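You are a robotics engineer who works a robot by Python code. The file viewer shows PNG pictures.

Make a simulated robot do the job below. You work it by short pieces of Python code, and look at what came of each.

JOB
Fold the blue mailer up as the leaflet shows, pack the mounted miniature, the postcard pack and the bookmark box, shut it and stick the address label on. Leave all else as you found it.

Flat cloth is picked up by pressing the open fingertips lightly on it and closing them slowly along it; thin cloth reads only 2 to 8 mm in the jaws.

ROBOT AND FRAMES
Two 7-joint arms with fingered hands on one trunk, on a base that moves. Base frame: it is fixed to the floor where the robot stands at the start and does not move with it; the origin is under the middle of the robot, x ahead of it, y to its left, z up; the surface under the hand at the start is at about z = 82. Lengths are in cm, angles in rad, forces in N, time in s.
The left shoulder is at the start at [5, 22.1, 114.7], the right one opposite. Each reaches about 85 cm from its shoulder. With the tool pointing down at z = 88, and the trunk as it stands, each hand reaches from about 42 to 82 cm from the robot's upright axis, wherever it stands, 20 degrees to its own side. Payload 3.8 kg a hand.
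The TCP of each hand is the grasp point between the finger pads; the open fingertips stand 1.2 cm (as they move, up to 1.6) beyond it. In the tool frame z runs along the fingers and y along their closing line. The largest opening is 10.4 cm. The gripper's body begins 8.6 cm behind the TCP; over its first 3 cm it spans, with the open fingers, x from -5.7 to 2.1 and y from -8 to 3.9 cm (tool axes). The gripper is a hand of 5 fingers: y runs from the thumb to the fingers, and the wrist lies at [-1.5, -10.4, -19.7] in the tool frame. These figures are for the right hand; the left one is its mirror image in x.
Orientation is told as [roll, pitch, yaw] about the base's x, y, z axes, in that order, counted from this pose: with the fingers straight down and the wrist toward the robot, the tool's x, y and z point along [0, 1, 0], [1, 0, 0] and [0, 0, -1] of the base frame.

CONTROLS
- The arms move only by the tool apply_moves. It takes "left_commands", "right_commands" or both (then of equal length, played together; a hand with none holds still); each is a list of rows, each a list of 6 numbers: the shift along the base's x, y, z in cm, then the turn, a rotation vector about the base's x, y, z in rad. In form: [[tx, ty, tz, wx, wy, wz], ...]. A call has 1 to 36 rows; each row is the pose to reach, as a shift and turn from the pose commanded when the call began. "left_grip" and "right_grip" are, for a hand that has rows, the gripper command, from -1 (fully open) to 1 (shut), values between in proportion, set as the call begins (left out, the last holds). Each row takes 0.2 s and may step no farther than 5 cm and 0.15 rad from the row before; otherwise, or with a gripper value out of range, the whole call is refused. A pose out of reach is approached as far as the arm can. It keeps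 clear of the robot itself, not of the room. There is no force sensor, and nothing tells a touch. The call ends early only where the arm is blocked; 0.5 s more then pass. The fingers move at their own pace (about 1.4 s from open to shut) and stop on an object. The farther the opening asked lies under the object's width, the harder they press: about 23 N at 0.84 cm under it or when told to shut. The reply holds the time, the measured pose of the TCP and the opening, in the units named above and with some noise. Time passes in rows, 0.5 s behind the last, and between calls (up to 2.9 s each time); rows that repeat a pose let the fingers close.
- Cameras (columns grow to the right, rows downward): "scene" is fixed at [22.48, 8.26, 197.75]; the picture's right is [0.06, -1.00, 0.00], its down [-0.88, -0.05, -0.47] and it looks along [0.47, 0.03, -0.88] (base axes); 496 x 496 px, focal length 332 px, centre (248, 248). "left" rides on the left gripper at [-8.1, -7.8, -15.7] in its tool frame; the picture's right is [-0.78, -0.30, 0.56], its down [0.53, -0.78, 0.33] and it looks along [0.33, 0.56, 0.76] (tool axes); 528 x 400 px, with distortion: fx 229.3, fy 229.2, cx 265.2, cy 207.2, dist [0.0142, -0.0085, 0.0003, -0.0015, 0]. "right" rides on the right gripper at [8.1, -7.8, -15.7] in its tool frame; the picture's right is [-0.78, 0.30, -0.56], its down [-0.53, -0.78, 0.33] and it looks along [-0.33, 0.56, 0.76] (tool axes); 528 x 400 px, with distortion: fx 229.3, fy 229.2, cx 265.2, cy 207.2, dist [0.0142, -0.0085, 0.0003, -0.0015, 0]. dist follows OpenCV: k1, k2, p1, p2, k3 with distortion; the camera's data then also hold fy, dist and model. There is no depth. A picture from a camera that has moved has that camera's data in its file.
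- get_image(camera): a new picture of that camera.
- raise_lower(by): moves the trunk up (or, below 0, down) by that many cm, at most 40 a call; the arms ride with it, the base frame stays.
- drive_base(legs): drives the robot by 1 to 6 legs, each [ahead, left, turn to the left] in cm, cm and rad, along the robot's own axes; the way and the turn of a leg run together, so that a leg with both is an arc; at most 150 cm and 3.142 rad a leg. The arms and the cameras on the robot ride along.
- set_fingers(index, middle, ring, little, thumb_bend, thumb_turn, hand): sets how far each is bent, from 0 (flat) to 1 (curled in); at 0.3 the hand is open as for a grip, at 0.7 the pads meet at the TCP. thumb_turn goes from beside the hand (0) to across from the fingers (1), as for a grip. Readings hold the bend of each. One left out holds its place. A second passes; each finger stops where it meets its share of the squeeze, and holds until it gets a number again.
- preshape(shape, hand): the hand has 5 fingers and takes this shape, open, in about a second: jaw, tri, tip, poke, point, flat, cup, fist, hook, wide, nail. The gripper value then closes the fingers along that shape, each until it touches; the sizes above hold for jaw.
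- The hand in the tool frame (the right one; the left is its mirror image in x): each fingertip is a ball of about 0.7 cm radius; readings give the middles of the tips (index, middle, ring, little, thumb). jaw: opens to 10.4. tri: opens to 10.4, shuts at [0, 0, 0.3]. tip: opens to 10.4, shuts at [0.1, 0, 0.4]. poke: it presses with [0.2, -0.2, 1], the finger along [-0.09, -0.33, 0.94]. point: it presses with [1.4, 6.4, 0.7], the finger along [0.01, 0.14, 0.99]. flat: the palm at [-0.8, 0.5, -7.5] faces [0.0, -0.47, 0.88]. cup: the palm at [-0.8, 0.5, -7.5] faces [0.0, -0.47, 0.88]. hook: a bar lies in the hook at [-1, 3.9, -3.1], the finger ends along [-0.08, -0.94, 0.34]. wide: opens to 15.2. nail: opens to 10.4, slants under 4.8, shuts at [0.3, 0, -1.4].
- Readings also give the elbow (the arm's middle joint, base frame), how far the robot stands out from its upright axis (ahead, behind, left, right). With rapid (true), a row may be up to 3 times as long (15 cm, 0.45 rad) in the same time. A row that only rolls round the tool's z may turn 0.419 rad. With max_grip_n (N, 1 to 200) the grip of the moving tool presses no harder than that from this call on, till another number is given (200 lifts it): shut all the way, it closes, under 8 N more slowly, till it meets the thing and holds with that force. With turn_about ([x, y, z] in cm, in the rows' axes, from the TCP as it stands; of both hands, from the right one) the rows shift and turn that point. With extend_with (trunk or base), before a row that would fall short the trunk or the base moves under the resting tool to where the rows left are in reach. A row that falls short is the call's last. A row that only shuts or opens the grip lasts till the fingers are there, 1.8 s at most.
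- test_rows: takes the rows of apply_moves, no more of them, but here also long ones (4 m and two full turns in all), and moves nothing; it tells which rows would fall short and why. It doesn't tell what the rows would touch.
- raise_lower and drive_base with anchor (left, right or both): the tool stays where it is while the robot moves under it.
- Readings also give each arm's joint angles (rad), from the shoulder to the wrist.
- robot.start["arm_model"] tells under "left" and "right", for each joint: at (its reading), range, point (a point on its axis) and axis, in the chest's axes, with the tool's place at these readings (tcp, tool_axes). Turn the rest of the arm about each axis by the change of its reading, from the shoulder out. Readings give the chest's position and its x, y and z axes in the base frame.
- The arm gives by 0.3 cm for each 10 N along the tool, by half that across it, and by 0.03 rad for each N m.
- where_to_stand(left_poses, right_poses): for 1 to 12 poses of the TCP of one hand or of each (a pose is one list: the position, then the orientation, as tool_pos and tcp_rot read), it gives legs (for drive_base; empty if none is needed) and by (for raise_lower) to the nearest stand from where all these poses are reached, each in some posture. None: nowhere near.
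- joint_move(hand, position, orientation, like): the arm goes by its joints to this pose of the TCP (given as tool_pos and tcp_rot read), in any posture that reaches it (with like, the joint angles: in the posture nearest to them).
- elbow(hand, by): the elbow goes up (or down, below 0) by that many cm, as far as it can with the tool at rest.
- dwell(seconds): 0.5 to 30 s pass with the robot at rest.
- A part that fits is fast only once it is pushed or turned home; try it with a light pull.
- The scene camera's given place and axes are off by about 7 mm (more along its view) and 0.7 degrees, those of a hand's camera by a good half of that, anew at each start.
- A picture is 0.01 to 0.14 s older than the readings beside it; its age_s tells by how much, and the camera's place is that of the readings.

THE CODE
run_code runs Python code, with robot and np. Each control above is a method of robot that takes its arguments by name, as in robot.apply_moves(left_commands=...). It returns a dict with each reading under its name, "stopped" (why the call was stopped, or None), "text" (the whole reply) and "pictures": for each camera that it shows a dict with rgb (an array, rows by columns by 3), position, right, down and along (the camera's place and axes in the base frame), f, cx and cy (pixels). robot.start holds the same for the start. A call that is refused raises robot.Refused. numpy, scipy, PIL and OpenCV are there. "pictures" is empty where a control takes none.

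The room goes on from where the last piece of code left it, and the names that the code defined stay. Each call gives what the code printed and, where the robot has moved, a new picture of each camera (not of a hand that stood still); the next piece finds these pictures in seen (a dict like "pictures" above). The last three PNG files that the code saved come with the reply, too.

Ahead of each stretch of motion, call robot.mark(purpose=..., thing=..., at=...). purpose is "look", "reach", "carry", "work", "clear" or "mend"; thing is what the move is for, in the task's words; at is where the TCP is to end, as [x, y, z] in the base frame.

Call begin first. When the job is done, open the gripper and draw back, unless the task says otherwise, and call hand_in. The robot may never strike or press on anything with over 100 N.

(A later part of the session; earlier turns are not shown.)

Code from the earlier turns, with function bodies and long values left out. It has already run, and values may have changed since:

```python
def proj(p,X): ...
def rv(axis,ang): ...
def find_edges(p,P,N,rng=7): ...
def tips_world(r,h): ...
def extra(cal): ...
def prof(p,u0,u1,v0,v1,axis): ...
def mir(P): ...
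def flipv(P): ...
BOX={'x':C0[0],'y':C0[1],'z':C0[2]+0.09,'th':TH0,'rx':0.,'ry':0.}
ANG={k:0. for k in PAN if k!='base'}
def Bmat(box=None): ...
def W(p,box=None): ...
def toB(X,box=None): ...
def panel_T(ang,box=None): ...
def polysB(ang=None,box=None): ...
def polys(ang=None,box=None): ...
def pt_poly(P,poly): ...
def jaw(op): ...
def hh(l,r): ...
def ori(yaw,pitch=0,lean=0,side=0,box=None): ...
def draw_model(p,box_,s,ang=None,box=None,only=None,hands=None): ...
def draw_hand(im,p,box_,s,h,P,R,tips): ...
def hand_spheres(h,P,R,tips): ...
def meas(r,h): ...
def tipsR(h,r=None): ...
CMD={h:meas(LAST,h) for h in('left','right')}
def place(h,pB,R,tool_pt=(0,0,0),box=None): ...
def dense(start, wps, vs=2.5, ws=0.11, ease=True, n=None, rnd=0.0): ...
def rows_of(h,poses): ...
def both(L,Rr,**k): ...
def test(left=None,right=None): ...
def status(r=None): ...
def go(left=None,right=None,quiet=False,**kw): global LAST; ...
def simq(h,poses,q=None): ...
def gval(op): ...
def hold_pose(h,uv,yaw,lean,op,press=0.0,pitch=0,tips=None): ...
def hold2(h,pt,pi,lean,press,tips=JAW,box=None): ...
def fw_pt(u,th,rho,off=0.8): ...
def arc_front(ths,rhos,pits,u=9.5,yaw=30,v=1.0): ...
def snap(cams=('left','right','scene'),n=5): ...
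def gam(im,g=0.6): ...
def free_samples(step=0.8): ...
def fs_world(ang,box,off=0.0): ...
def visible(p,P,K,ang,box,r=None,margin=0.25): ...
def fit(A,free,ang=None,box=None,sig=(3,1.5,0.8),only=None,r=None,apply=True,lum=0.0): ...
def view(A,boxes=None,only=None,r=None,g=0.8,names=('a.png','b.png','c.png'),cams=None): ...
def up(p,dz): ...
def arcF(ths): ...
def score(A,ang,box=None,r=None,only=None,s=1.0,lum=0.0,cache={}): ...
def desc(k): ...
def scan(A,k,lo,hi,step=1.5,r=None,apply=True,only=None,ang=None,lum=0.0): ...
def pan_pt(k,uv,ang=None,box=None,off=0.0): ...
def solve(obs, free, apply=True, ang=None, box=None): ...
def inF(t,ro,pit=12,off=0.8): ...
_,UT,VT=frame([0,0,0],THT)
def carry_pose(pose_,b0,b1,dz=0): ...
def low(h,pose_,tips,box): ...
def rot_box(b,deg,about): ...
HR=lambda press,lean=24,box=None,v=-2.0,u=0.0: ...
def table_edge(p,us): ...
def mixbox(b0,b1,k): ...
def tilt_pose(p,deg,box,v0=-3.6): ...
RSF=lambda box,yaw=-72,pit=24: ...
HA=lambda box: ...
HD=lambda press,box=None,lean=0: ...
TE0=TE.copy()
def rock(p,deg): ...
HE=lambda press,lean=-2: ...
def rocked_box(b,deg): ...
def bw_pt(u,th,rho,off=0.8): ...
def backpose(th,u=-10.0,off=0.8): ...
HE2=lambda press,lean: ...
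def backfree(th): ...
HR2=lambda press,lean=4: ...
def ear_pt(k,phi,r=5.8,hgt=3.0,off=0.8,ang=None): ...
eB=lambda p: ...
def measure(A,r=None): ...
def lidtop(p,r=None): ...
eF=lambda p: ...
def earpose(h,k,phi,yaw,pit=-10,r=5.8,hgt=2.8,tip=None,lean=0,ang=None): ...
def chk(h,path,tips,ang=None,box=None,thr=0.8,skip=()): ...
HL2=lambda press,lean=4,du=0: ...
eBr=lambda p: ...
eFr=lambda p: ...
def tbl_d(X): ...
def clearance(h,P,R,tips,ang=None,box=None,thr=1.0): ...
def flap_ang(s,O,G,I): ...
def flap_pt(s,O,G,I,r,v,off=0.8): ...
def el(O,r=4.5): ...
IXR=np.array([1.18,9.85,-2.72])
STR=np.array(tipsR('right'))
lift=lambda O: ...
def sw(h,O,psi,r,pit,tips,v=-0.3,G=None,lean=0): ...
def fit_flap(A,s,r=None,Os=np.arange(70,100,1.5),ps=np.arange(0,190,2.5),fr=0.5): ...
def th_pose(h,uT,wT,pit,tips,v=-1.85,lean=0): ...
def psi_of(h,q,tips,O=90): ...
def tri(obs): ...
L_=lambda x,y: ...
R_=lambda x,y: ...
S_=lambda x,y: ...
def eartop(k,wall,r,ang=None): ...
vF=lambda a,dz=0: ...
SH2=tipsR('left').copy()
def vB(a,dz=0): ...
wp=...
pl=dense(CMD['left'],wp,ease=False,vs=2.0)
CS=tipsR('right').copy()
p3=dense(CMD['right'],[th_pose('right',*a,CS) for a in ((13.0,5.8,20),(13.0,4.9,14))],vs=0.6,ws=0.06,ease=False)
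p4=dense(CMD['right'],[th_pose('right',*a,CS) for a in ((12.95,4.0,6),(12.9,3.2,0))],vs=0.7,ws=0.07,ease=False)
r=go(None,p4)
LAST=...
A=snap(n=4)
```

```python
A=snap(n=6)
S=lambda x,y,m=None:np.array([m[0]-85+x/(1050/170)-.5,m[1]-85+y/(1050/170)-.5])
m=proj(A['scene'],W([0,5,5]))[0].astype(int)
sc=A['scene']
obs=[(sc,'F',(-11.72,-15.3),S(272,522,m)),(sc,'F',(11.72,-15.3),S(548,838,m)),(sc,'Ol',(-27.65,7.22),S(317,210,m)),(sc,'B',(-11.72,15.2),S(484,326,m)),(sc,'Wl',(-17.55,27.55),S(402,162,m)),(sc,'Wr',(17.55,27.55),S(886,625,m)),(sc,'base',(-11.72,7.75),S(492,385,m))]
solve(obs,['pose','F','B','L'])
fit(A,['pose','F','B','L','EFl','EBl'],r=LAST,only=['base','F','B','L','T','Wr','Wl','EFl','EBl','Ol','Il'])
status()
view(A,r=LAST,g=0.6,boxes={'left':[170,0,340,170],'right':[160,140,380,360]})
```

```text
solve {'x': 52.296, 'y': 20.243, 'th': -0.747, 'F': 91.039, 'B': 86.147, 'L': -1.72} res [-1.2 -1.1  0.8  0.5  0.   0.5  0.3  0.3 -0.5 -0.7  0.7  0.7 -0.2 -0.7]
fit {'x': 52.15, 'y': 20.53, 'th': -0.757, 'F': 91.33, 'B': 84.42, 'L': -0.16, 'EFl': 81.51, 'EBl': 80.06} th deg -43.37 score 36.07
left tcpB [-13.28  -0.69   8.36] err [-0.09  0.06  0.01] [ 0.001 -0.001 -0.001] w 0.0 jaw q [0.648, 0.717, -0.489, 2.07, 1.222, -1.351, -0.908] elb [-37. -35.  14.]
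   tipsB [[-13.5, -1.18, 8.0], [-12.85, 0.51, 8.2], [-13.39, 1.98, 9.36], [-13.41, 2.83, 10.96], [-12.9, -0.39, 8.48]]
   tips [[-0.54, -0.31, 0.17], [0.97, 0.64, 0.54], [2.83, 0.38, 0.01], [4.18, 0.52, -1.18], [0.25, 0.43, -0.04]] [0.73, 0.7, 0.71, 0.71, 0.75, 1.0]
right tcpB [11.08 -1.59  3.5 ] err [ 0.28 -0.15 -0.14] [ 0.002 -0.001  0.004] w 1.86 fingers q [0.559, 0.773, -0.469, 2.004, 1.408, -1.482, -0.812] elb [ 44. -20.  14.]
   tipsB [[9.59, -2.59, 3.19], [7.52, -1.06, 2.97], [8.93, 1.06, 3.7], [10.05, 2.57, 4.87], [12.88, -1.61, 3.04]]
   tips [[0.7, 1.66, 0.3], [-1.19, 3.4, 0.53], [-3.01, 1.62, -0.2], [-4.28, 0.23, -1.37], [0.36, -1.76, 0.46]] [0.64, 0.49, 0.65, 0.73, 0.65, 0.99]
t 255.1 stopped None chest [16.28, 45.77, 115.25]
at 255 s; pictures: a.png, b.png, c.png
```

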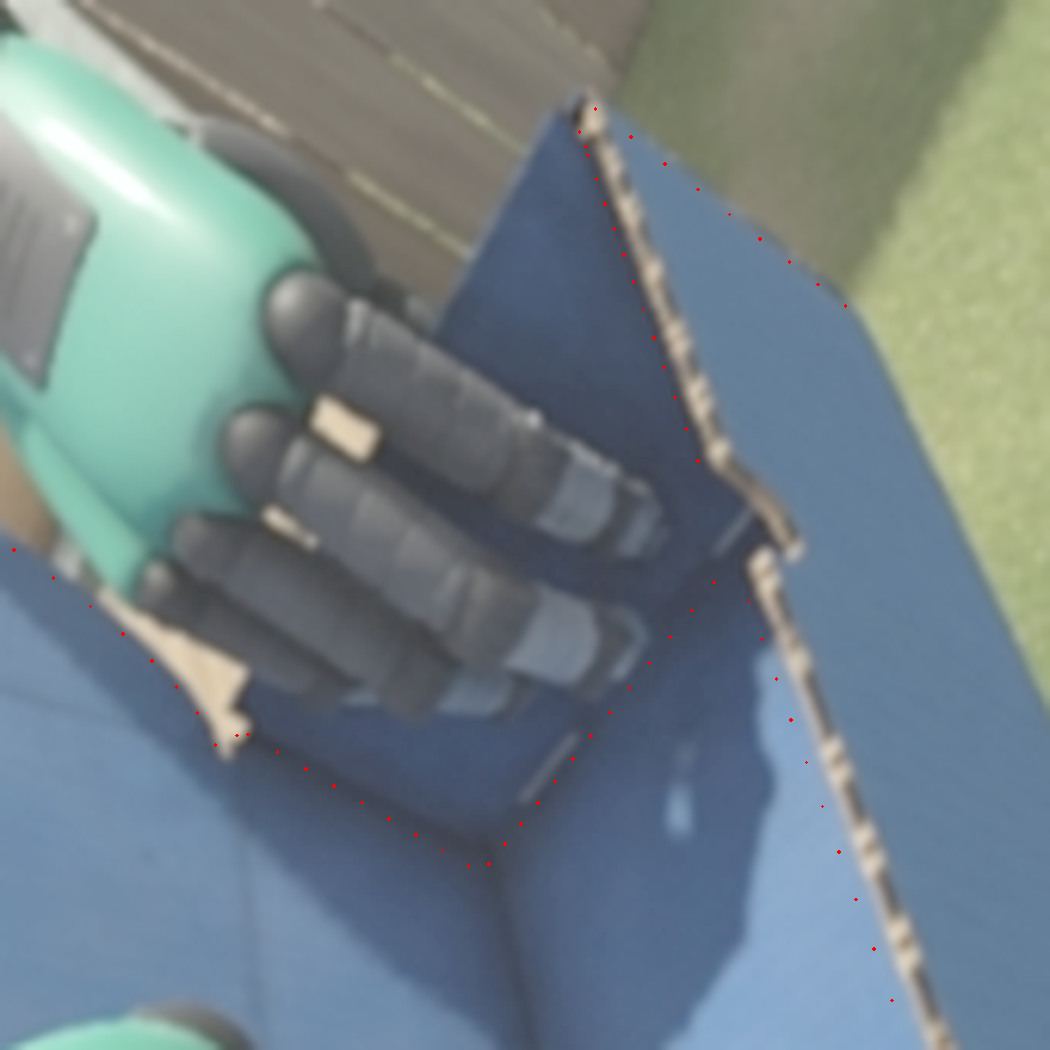

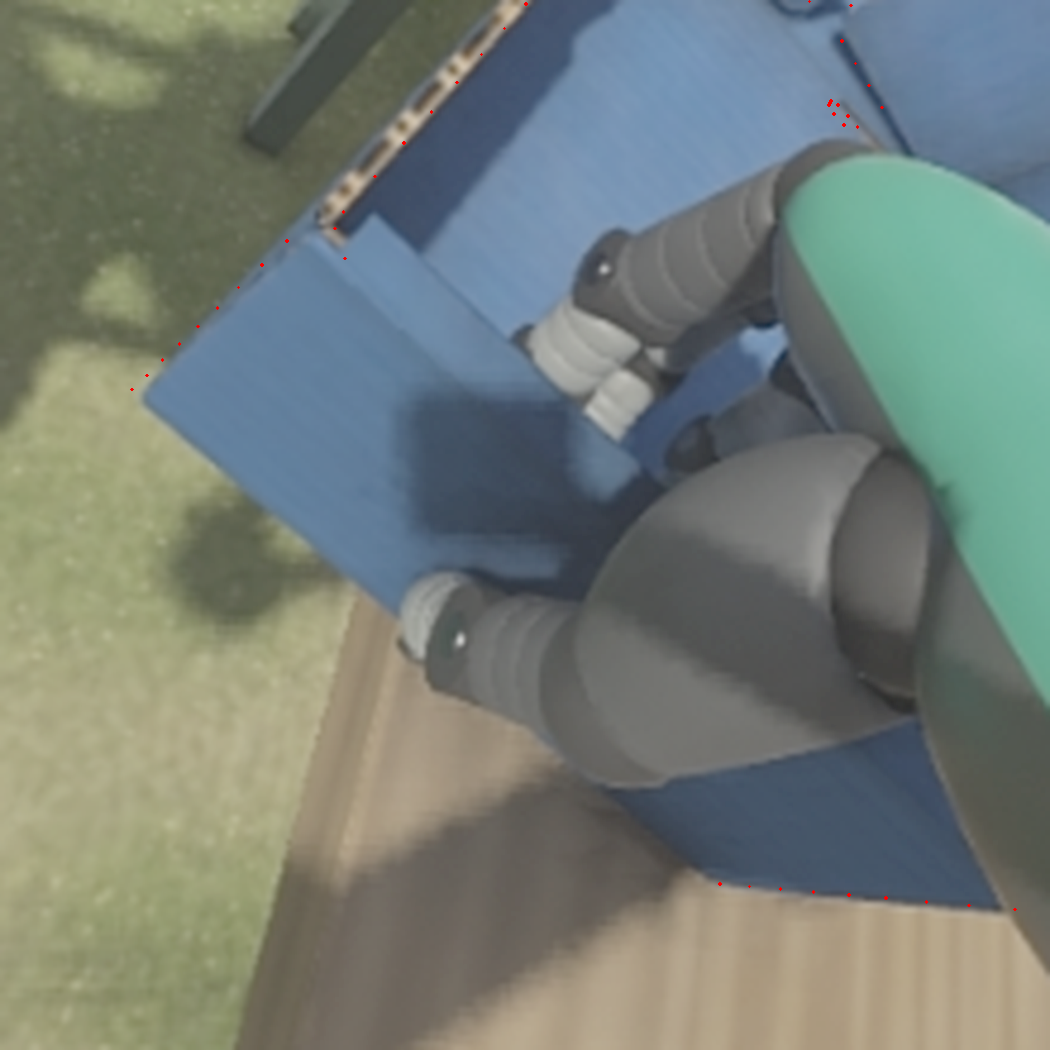

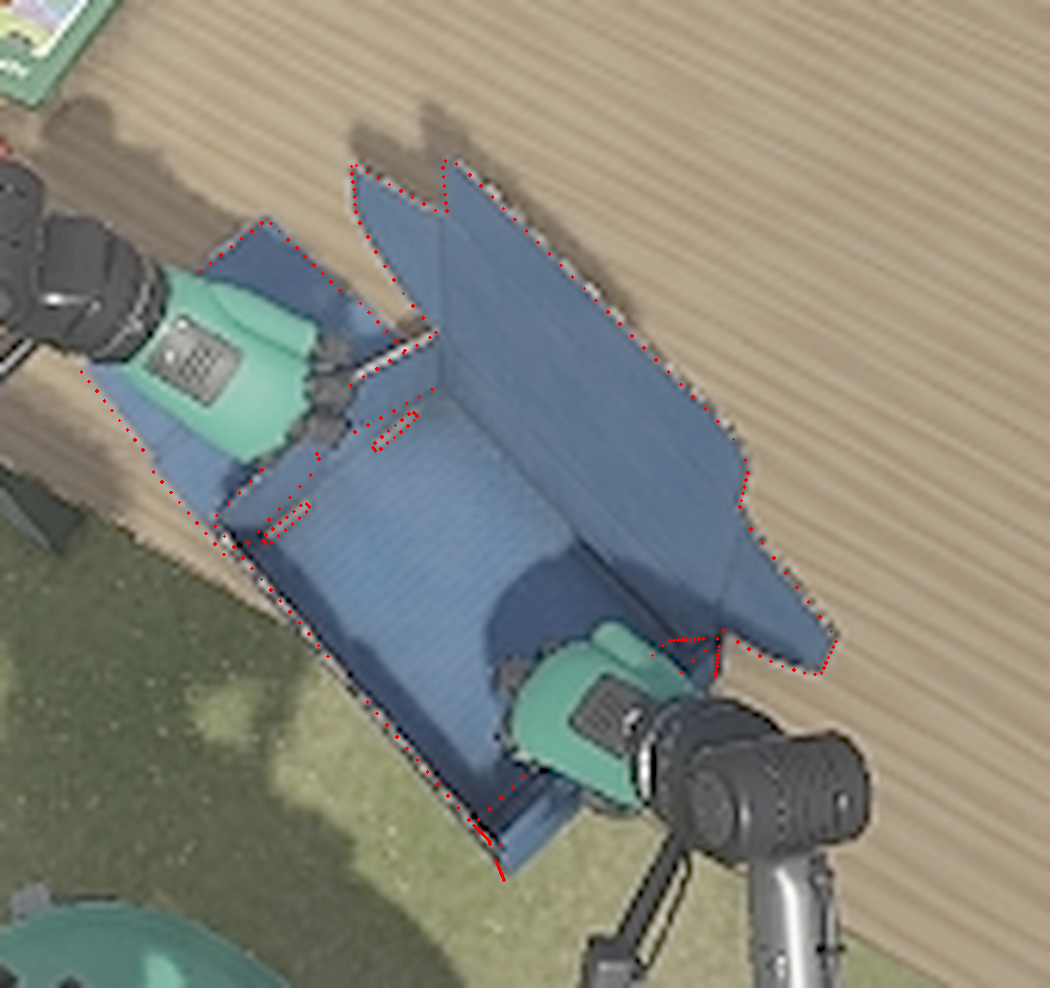

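```python
CMD['left']=meas(LAST,'left')
BOXK=dict(BOX,x=51.1,y=22.65,th=np.radians(-32.6))
pl=dense(CMD['left'],[(CMD['left'][0]+Bmat(BOXK)@[-1.5,-2,1.5],CMD['left'][1]),place('left',(-24,-5,10),ori(-80,0,8,box=BOXK),box=BOXK)],vs=2.5)
robot.mark(purpose='work',thing='right inner panel of the mailer: tabs into the slots (left hand draws back)',at=[float(x) for x in CMD['right'][0]])
go(pl,None)
A=snap(n=5)
fit(A,['pose','F','B','L'],r=LAST,only=['base','F','B','L','T','Wr','Wl','EFl','EBl','Ol','Il'])
status()
ANG.update(Gr=88,Ir=88)
view(A,r=LAST,g=0.6,boxes={'right':[160,140,380,360]})
```

```text
NOTE ["left joints allow a turn about the tool's z of: [2.793, -0.698]"]
left tcpB [-23.47 -11.71   9.94] err [-0.01 -0.1  -0.06] [ 0.001 -0.001  0.005] w 0.0 jaw q [0.136, 1.049, 0.093, 2.241, 1.599, -1.395, -0.846] elb [-42. -47.  19.]
   tipsB [[-23.57, -12.3, 9.69], [-23.23, -10.51, 9.55], [-24.13, -8.96, 10.33], [-24.45, -7.83, 11.69], [-23.16, -11.33, 10.02]]
   tips [[-0.54, -0.31, 0.17], [0.97, 0.64, 0.54], [2.83, 0.38, 0.01], [4.18, 0.52, -1.18], [0.25, 0.43, -0.04]] [0.73, 0.7, 0.71, 0.71, 0.75, 1.0]
right tcpB [11.08 -1.6   3.51] err [ 0.27 -0.16 -0.13] [ 0.002 -0.001  0.004] w 1.85 fingers q [0.559, 0.773, -0.469, 2.004, 1.408, -1.48, -0.813] elb [ 44. -20.  14.]
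   tipsB [[9.74, -2.63, 3.21], [7.51, -1.07, 2.98], [8.92, 1.05, 3.71], [10.06, 2.49, 4.97], [12.87, -1.62, 3.05]]
   tips [[0.76, 1.51, 0.29], [-1.19, 3.4, 0.53], [-3.01, 1.62, -0.2], [-4.21, 0.23, -1.46], [0.36, -1.76, 0.46]] [0.64, 0.49, 0.65, 0.73, 0.65, 0.99]
t 257.2 stopped None chest [16.27, 45.78, 115.29]
fit {'x': 52.28, 'y': 20.43, 'th': -0.762, 'F': 90.62, 'B': 85.31, 'L': -1.17} th deg -43.69 score 37.68
left tcpB [-23.4  -12.01   9.94] err [-0.01 -0.1  -0.06] [ 0.001 -0.001  0.005] w 0.0 jaw q [0.136, 1.049, 0.093, 2.241, 1.599, -1.395, -0.846] elb [-41. -47.  19.]
   tipsB [[-23.49, -12.6, 9.69], [-23.17, -10.81, 9.55], [-24.07, -9.26, 10.33], [-24.4, -8.13, 11.69], [-23.09, -11.63, 10.02]]
   tips [[-0.54, -0.31, 0.17], [0.97, 0.64, 0.54], [2.83, 0.38, 0.01], [4.18, 0.52, -1.18], [0.25, 0.43, -0.04]] [0.73, 0.7, 0.71, 0.71, 0.75, 1.0]
right tcpB [11.09 -1.7   3.51] err [ 0.28 -0.16 -0.13] [ 0.002 -0.001  0.004] w 1.85 fingers q [0.559, 0.773, -0.469, 2.004, 1.408, -1.48, -0.813] elb [ 44. -20.  14.]
   tipsB [[9.76, -2.74, 3.21], [7.53, -1.19, 2.98], [8.92, 0.94, 3.71], [10.05, 2.38, 4.97], [12.89, -1.72, 3.05]]
   tips [[0.76, 1.51, 0.29], [-1.19, 3.4, 0.53], [-3.01, 1.62, -0.2], [-4.21, 0.23, -1.46], [0.36, -1.76, 0.46]] [0.64, 0.49, 0.65, 0.73, 0.65, 0.99]
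t 257.2 stopped None chest [16.27, 45.78, 115.29]
at 257 s; pictures: scene, left, a.png, b.png, c.png
```

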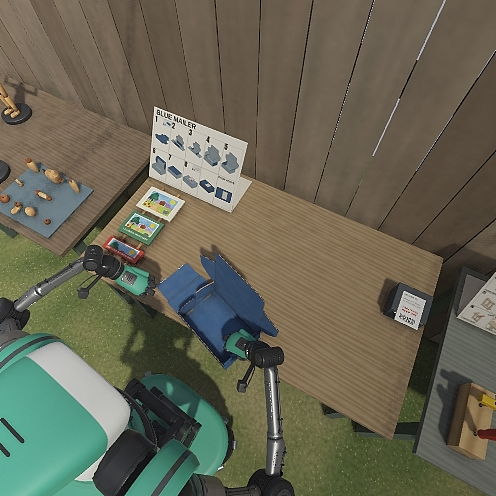

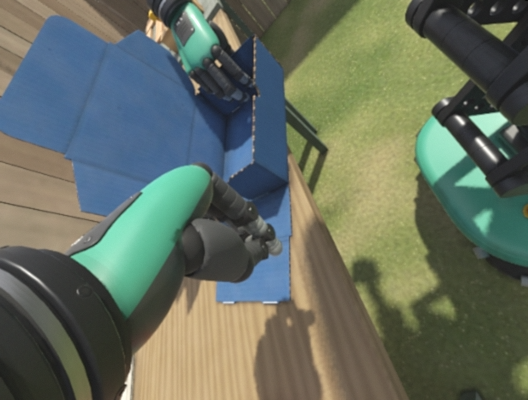

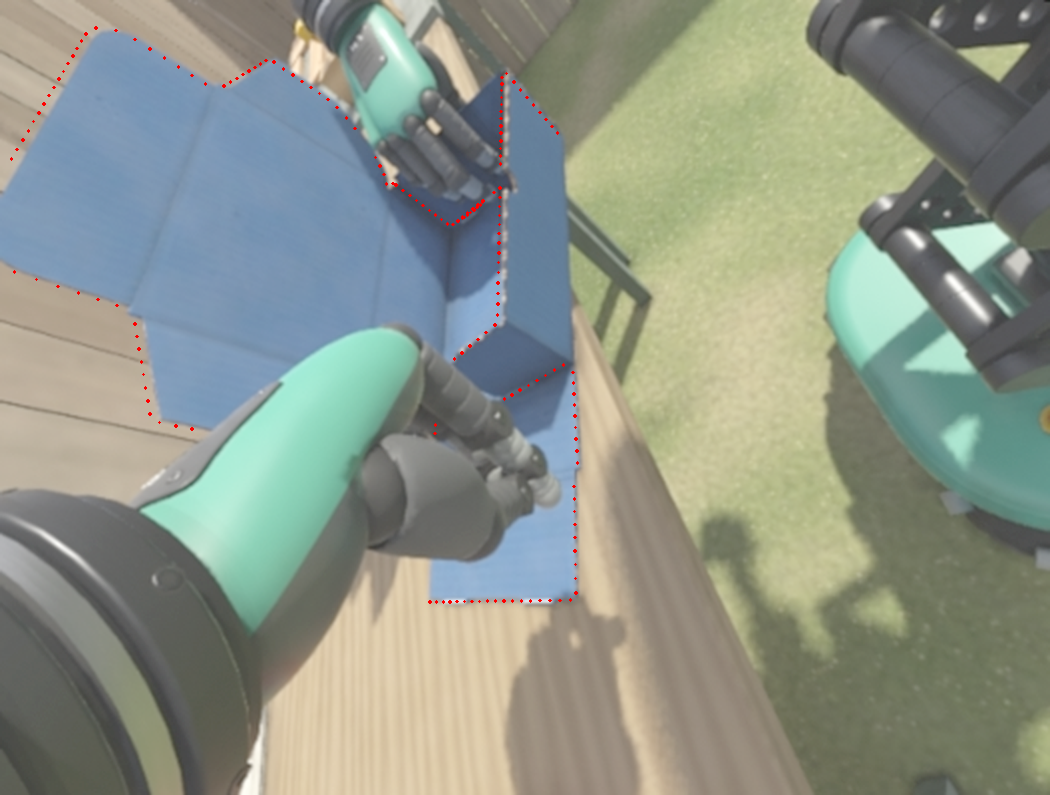

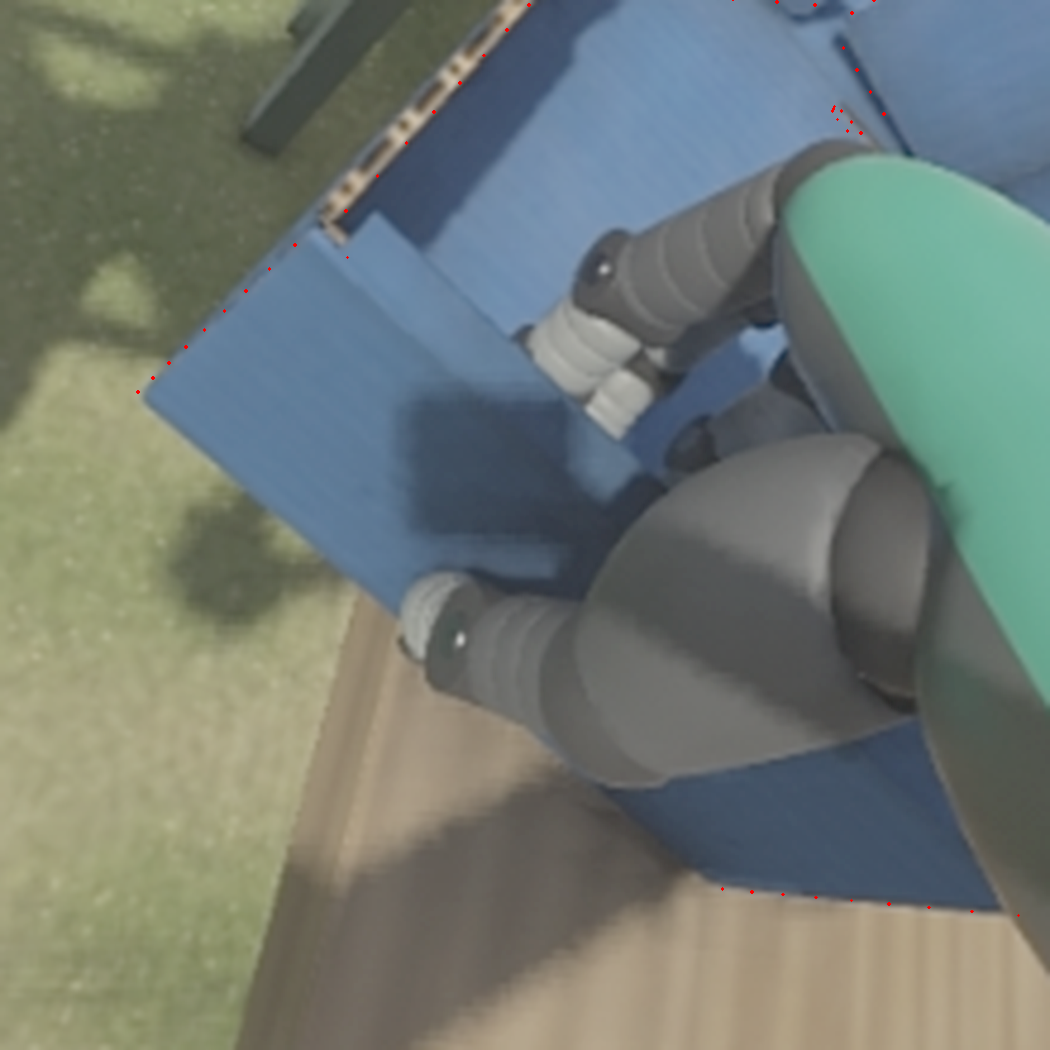

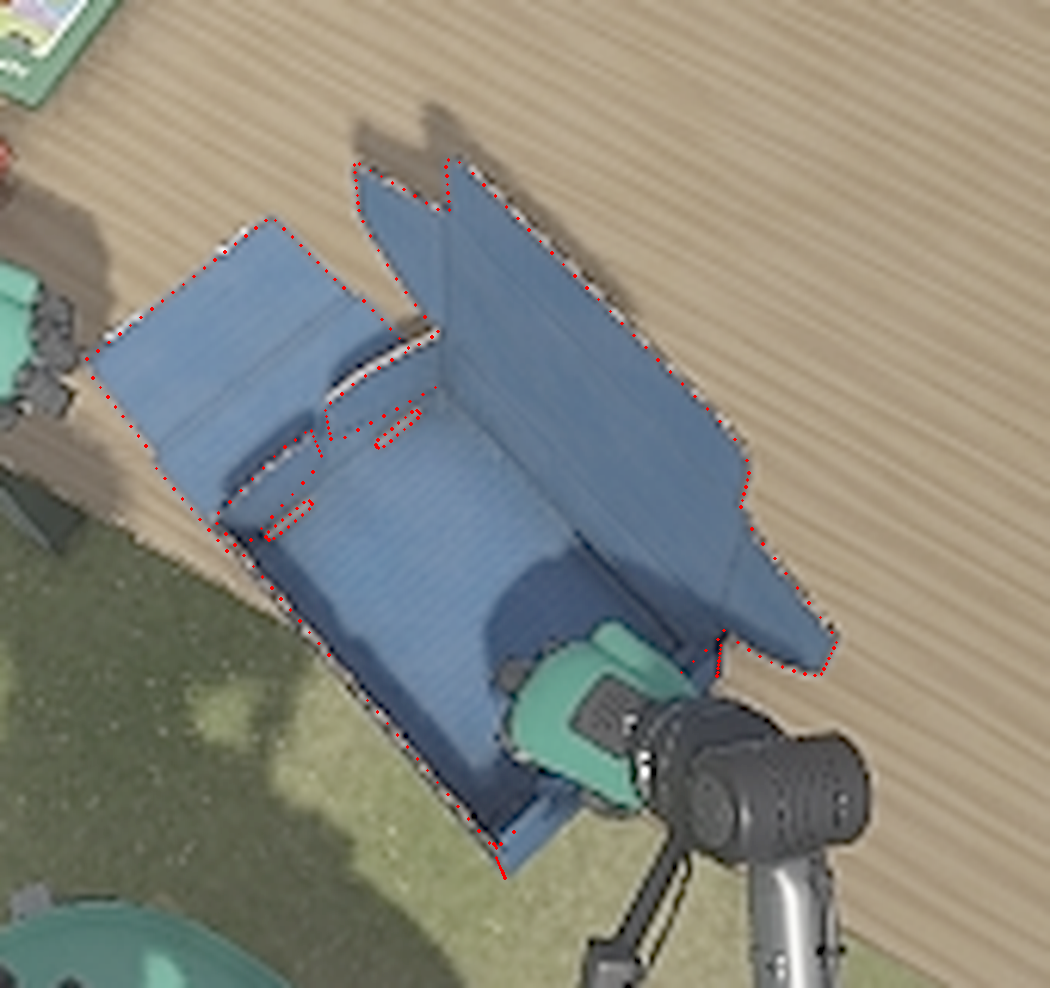

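```python
robot.mark(purpose='work',thing='right inner panel of the mailer: tabs into the slots',at=[float(x) for x in CMD['right'][0]])
LAST=robot.set_fingers(index=0.8,middle=0.8,ring=0.8,thumb_bend=0.72,hand='right')
A=snap(n=5)
fit(A,['pose','F','B','L'],r=LAST,only=['base','F','B','L','T','Wr','Wl','EFl','EBl','Ol','Il'])
status()
view(A,r=LAST,g=0.6,boxes={'right':[160,140,380,360],'left':[160,0,320,160]})
```

```text
fit {'x': 54.22, 'y': 17.0, 'th': -1.118, 'F': 90.42, 'B': 86.03, 'L': -2.42} th deg -64.07 score 30.3
left tcpB [-17.49 -23.31   9.94] err [ 0.03 -0.07 -0.06] [-0.002  0.003  0.002] w 0.0 jaw q [0.141, 1.051, 0.087, 2.239, 1.597, -1.396, -0.843] elb [-22. -62.  19.]
   tipsB [[-17.38, -23.9, 9.69], [-17.69, -22.05, 9.52], [-19.07, -20.96, 10.32], [-19.77, -20.01, 11.69], [-17.33, -22.85, 10.02]]
   tips [[-0.54, -0.31, 0.17], [1.01, 0.68, 0.58], [2.83, 0.38, 0.01], [4.18, 0.52, -1.18], [0.25, 0.43, -0.04]] [0.73, 0.7, 0.71, 0.71, 0.75, 1.0]
right tcpB [11.25 -1.66  3.51] err [ 0.32 -0.04 -0.13] [ 0.    -0.002  0.003] w 0.79 fingers q [0.56, 0.773, -0.471, 2.004, 1.407, -1.482, -0.81] elb [48. -7. 14.]
   tipsB [[10.64, -2.83, 3.32], [10.6, -0.83, 4.01], [10.5, 0.85, 4.99], [8.21, 1.42, 4.75], [12.61, -1.64, 3.01]]
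   tips [[0.68, 1.13, 0.18], [-1.05, 0.12, -0.5], [-2.53, -0.68, -1.48], [-4.21, 0.98, -1.25], [0.69, -1.17, 0.5]] [0.7, 0.74, 0.78, 0.69, 0.7, 0.98]
t 258.5 stopped None chest [16.28, 45.78, 115.29]
at 259 s; pictures: scene, right, a.png, b.png, c.png
```

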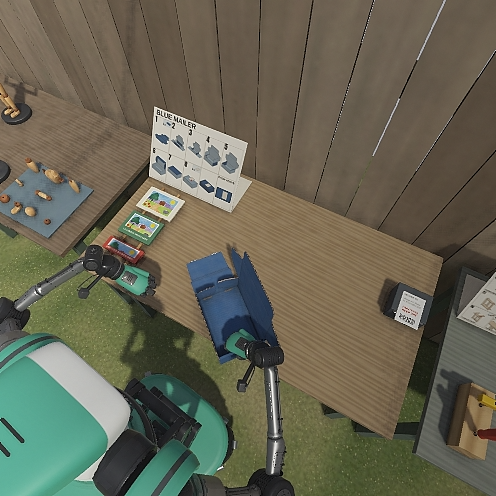

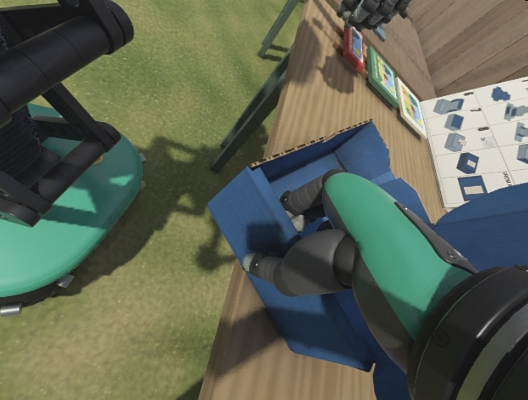

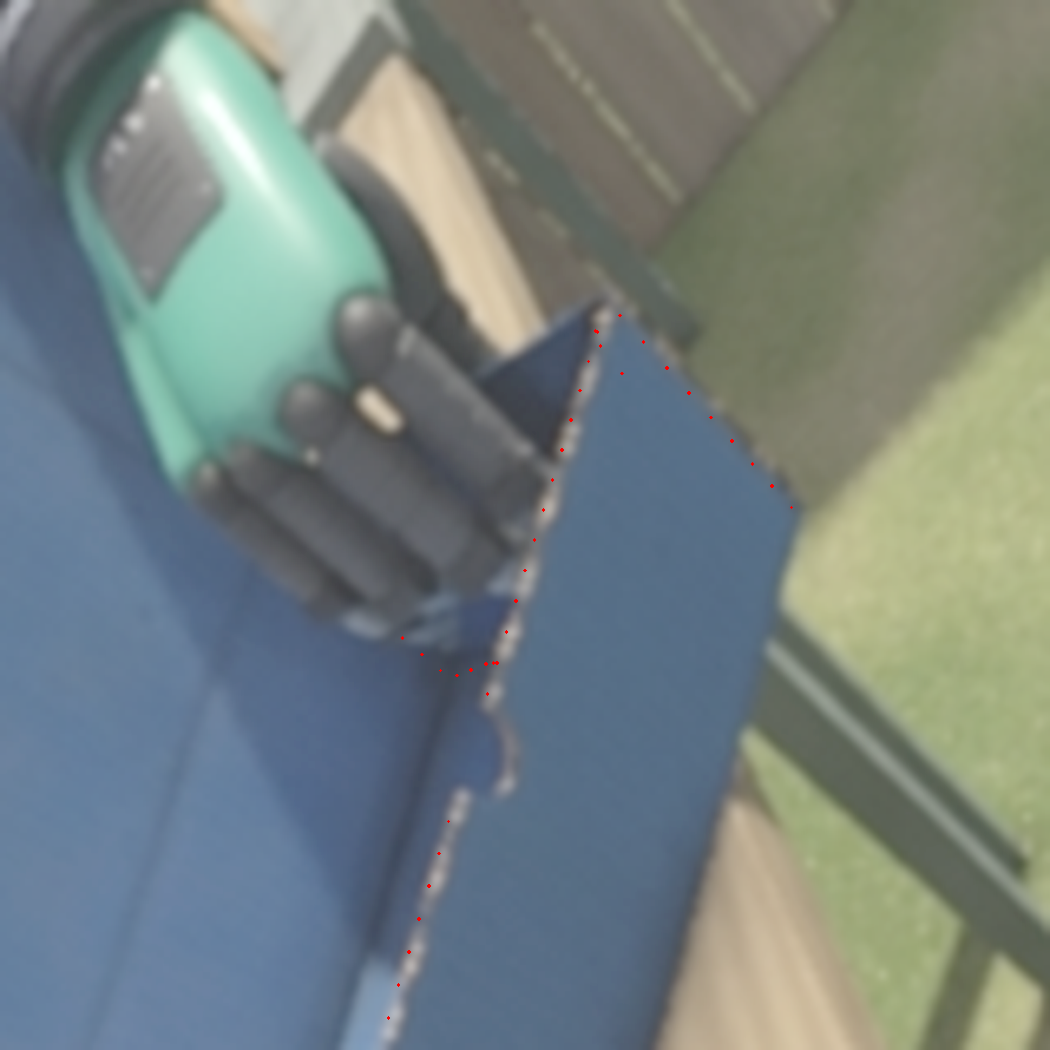

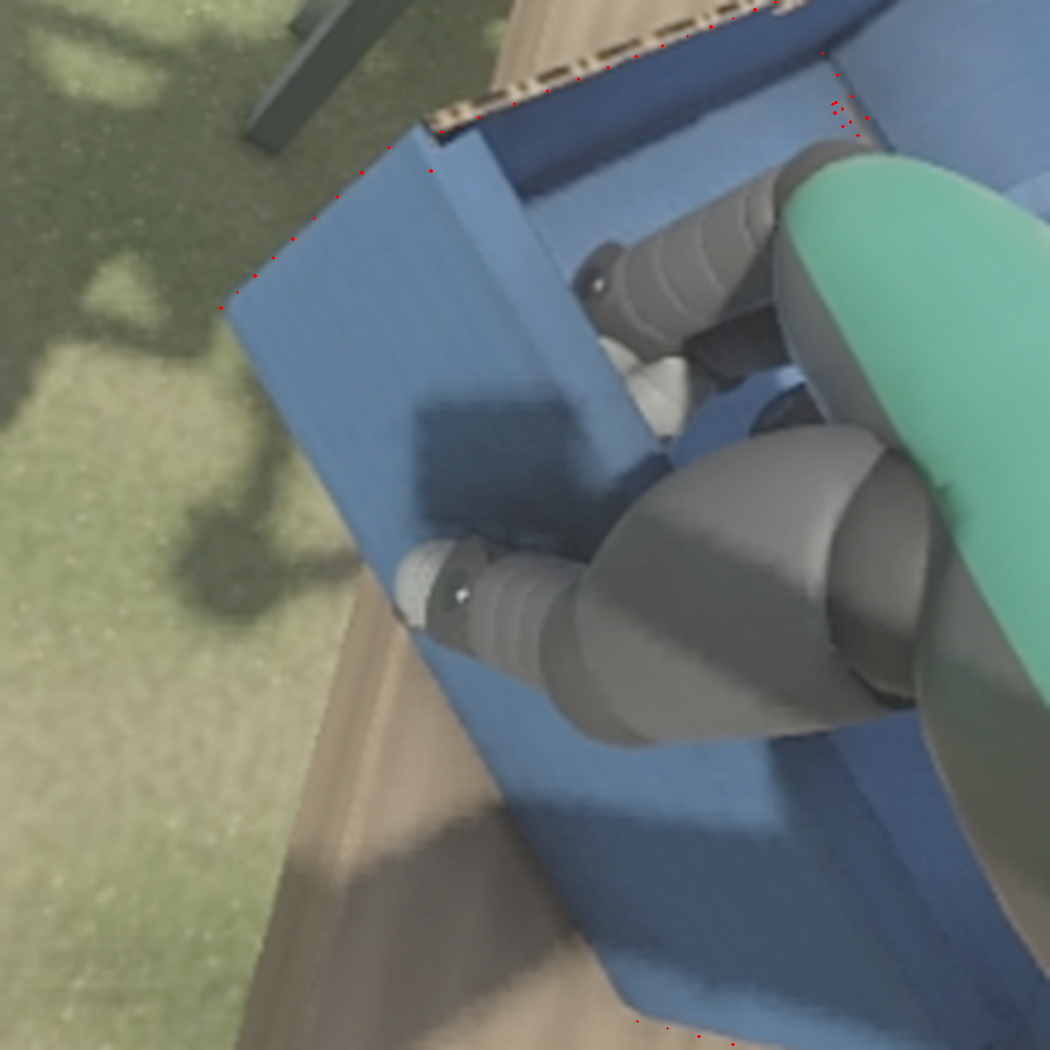

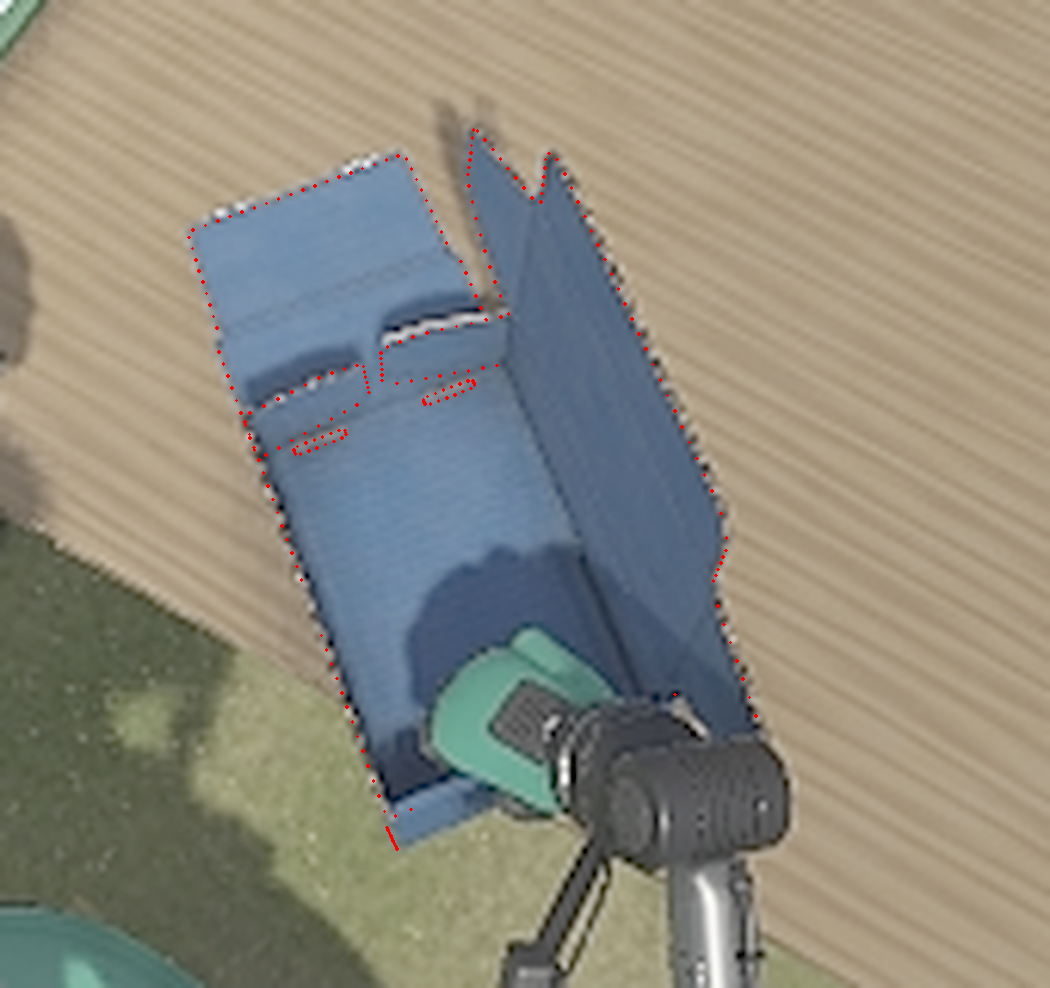

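```python
def edge_v(box,u):
    a=toB(TE0,box); d=Bmat(box).T@UT; return round(float(a[1]+(u-a[0])*d[1]/d[0]),2)
dth=41.7
BN=rot_box(BOX,dth,(11.6,-1.6)); print(BN,[edge_v(BN,u) for u in (-28,-24,-12,0,12)])
print('chest',toB(LAST['chest position'],BN).round(1),'left',toB(CMD['left'][0],BN).round(1))
print(clearance('right',*meas(LAST,'right'),tipsR('right'),thr=1.5))
def rot_pose(p,deg,pv,shift=(0,0,0)):
    Q=rv([0,0,1],np.radians(deg)); return pv+Q@(p[0]-pv)+np.array(shift),Q@p[1]
pv=W((11.6,-1.6,0))
pr=dense(CMD['right'],[rot_pose(CMD['right'],dth*k,pv) for k in (0.33,0.66,1)],ws=0.08)
print(len(pr),simq('right',pr)); 
BSAVE=dict(BOX); BOX.update(BN)
liftL=lambda O:place('left',flap_pt('l',*el(O),4.5,np.interp(O,[0,40,85],[-5.3,-4.8,-2.5])),ori(-np.interp(O,[0,40,85],[66,72,88]),np.interp(O,[0,30,85],[44,52,52])),IXR)
APL=[place('left',(-26.0,-10.8,0.5),ori(-64,40),IXR),place('left',(-26.0,-9.6,-1.9),ori(-65,44),IXR),place('left',(-24.9,-5.3,-1.9),ori(-66,44),IXR)]
pl=dense(CMD['left'],[place('left',(-24,-11.5,4),ori(-66,28),IXR)]+APL+[liftL(O) for O in (0,20,40,70)],vs=3,ws=0.12)
print(len(pl),chk('left',pl,STR,thr=1.0,skip=('Il',)))
test(pl,None); test(None,pr)
BOX.update(BSAVE)
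```

```text
{'x': np.float64(48.983957602338755), 'y': np.float64(23.481025308071658), 'z': np.float64(81.96361946498386), 'th': np.float64(-0.3904366888613373), 'rx': 0, 'ry': 0} [0.24, 0.1, -0.32, -0.75, -1.17]
chest [ -8.2 -38.7  33.3] left [-24.5   1.6  10. ]
{('EFr', 'index'): 0.21, ('EFr', 'middle'): 0.22, ('EFr', 'ring'): 0.8, ('EFr', 'thumb'): 0.21, ('EBr', 'middle'): 0.95, ('EBr', 'ring'): 0.31, ('EBr', 'thumb'): 1.42, ('Wr', 'wrist'): 1.16, ('Or', 'index'): 0.61, ('Or', 'middle'): 0.65, ('Or', 'ring'): 0.75, ('Or', 'thumb'): -0.2, ('Gr', 'index'): 0.94, ('Gr', 'thumb'): 0.52, ('Ir', 'index'): -0.39, ('Ir', 'middle'): -0.3, ('Ir', 'ring'): -0.14, ('Ir', 'thumb'): 0.82}
11 (array([ 0.81,  0.62, -0.65,  1.74,  1.57, -1.85, -1.41]), np.float64(0.0))
20 {}
TEST every row is in reach
left fingertips at the last pose, as now bent (base frame): [[53.2, 42.4, 84.6], [54.5, 41.2, 85.2], [56.4, 41.3, 85.3], [58.0, 41.7, 86.2], [53.9, 42.0, 85.3]]
TEST every row is in reach
right fingertips at the last pose, as now bent (base frame): [[42.2, 14.8, 85.3], [43.9, 14.3, 86.1], [45.7, 13.5, 87.1], [47.2, 15.6, 86.7], [42.6, 12.7, 85.1]]
at 259 s; pictures: scene
```

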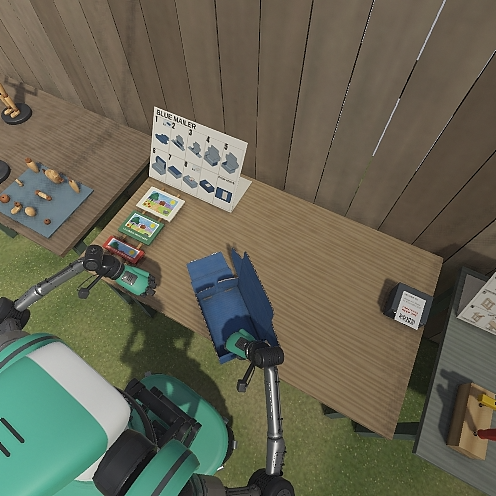

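```python
sh=np.array(VT)*1.6
BN=rot_box(BOX,dth,(11.6,-1.6)); BN['x']+=sh[0]; BN['y']+=sh[1]
pr=dense(CMD['right'],[rot_pose(CMD['right'],dth*k,pv,sh*k) for k in (0.33,0.66,1)],ws=0.08)
BSAVE=dict(BOX); BOX.update(BN)
pre=place('left',(-25,-12.0,3.5),ori(-62,30),IXR)
pl=dense(CMD['left'],[place('left',(-27,-9,7.5),ori(-72,10,3)),pre],n=len(pr))
print(chk('left',pl,tipsR('left'),thr=1.5),clearance('left',*pre,STR,thr=2))
robot.mark(purpose='mend',thing='blue mailer: turn it back along the table edge',at=[float(x) for x in pr[-1][0]])
go(pl,pr)
A=snap(n=4)
fit(A,['pose'],r=LAST,sig=(6,3,1.5),only=['base','F','B','L','T','Wr','Wl','EFl','EBl','Ol','Il'])
fit(A,['pose','F','B','L'],r=LAST,only=['base','F','B','L','T','Wr','Wl','EFl','EBl','Ol','Il'])
print([edge_v(BOX,u) for u in (-28,-24,-12,0,12)])
view(A,r=LAST,g=0.7)
```

```text
{} {}
NOTE ['left hand out of reach, approached as far as the arm can: row 5 (row 5: joint 4 at its end (1 is at the shoulder); short by 1.2 cm and 0.035 rad)', "left joints allow a turn about the tool's z of: [3.142, 0.0]", "right joints allow a turn about the tool's z of: [2.793, -2.269]"]
left tcpB [-27.01  -8.2    7.4 ] err [ 4.87  6.13 11.18] [-0.076  0.336 -0.186] w 0.0 jaw q [-0.494, 0.649, 0.621, 2.512, 1.531, -1.384, -0.838] elb [-50. -41.  13.]
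   tipsB [[-27.12, -8.78, 7.14], [-26.57, -6.99, 7.01], [-27.46, -5.39, 7.62], [-27.91, -4.19, 8.89], [-26.68, -7.85, 7.53]]
   tips [[-0.54, -0.31, 0.17], [1.01, 0.68, 0.58], [2.83, 0.38, 0.01], [4.18, 0.52, -1.18], [0.25, 0.43, -0.04]] [0.73, 0.7, 0.71, 0.71, 0.75, 1.0]
right tcpB [11.03 -2.47  3.49] err [ 0.1  -0.85 -0.15] [-0.005 -0.007 -0.409] w 0.83 fingers q [0.698, 0.695, -0.559, 1.847, 1.504, -1.649, -1.094] elb [ 34. -29.  14.]
   tipsB [[10.16, -3.33, 3.41], [10.74, -1.6, 4.28], [11.88, 0.15, 5.36], [9.47, 1.57, 4.7], [12.42, -3.0, 3.03]]
   tips [[0.73, 0.98, 0.08], [-0.89, 0.16, -0.8], [-2.46, -1.21, -1.88], [-4.21, 0.98, -1.25], [0.71, -1.3, 0.47]] [0.7, 0.75, 0.8, 0.69, 0.7, 0.98]
t 260.2 stopped None chest [16.26, 45.79, 115.29]
fit {'x': 53.8, 'y': 19.0, 'th': -0.92} th deg -52.71 score 25.74
fit {'x': 54.0, 'y': 18.8, 'th': -0.913, 'F': 88.01, 'B': 86.76, 'L': -2.51} th deg -52.31 score 29.02
[-23.03, -20.91, -14.55, -8.2, -1.84]
at 260 s; pictures: scene, right, left, a.png, b.png, c.png
```

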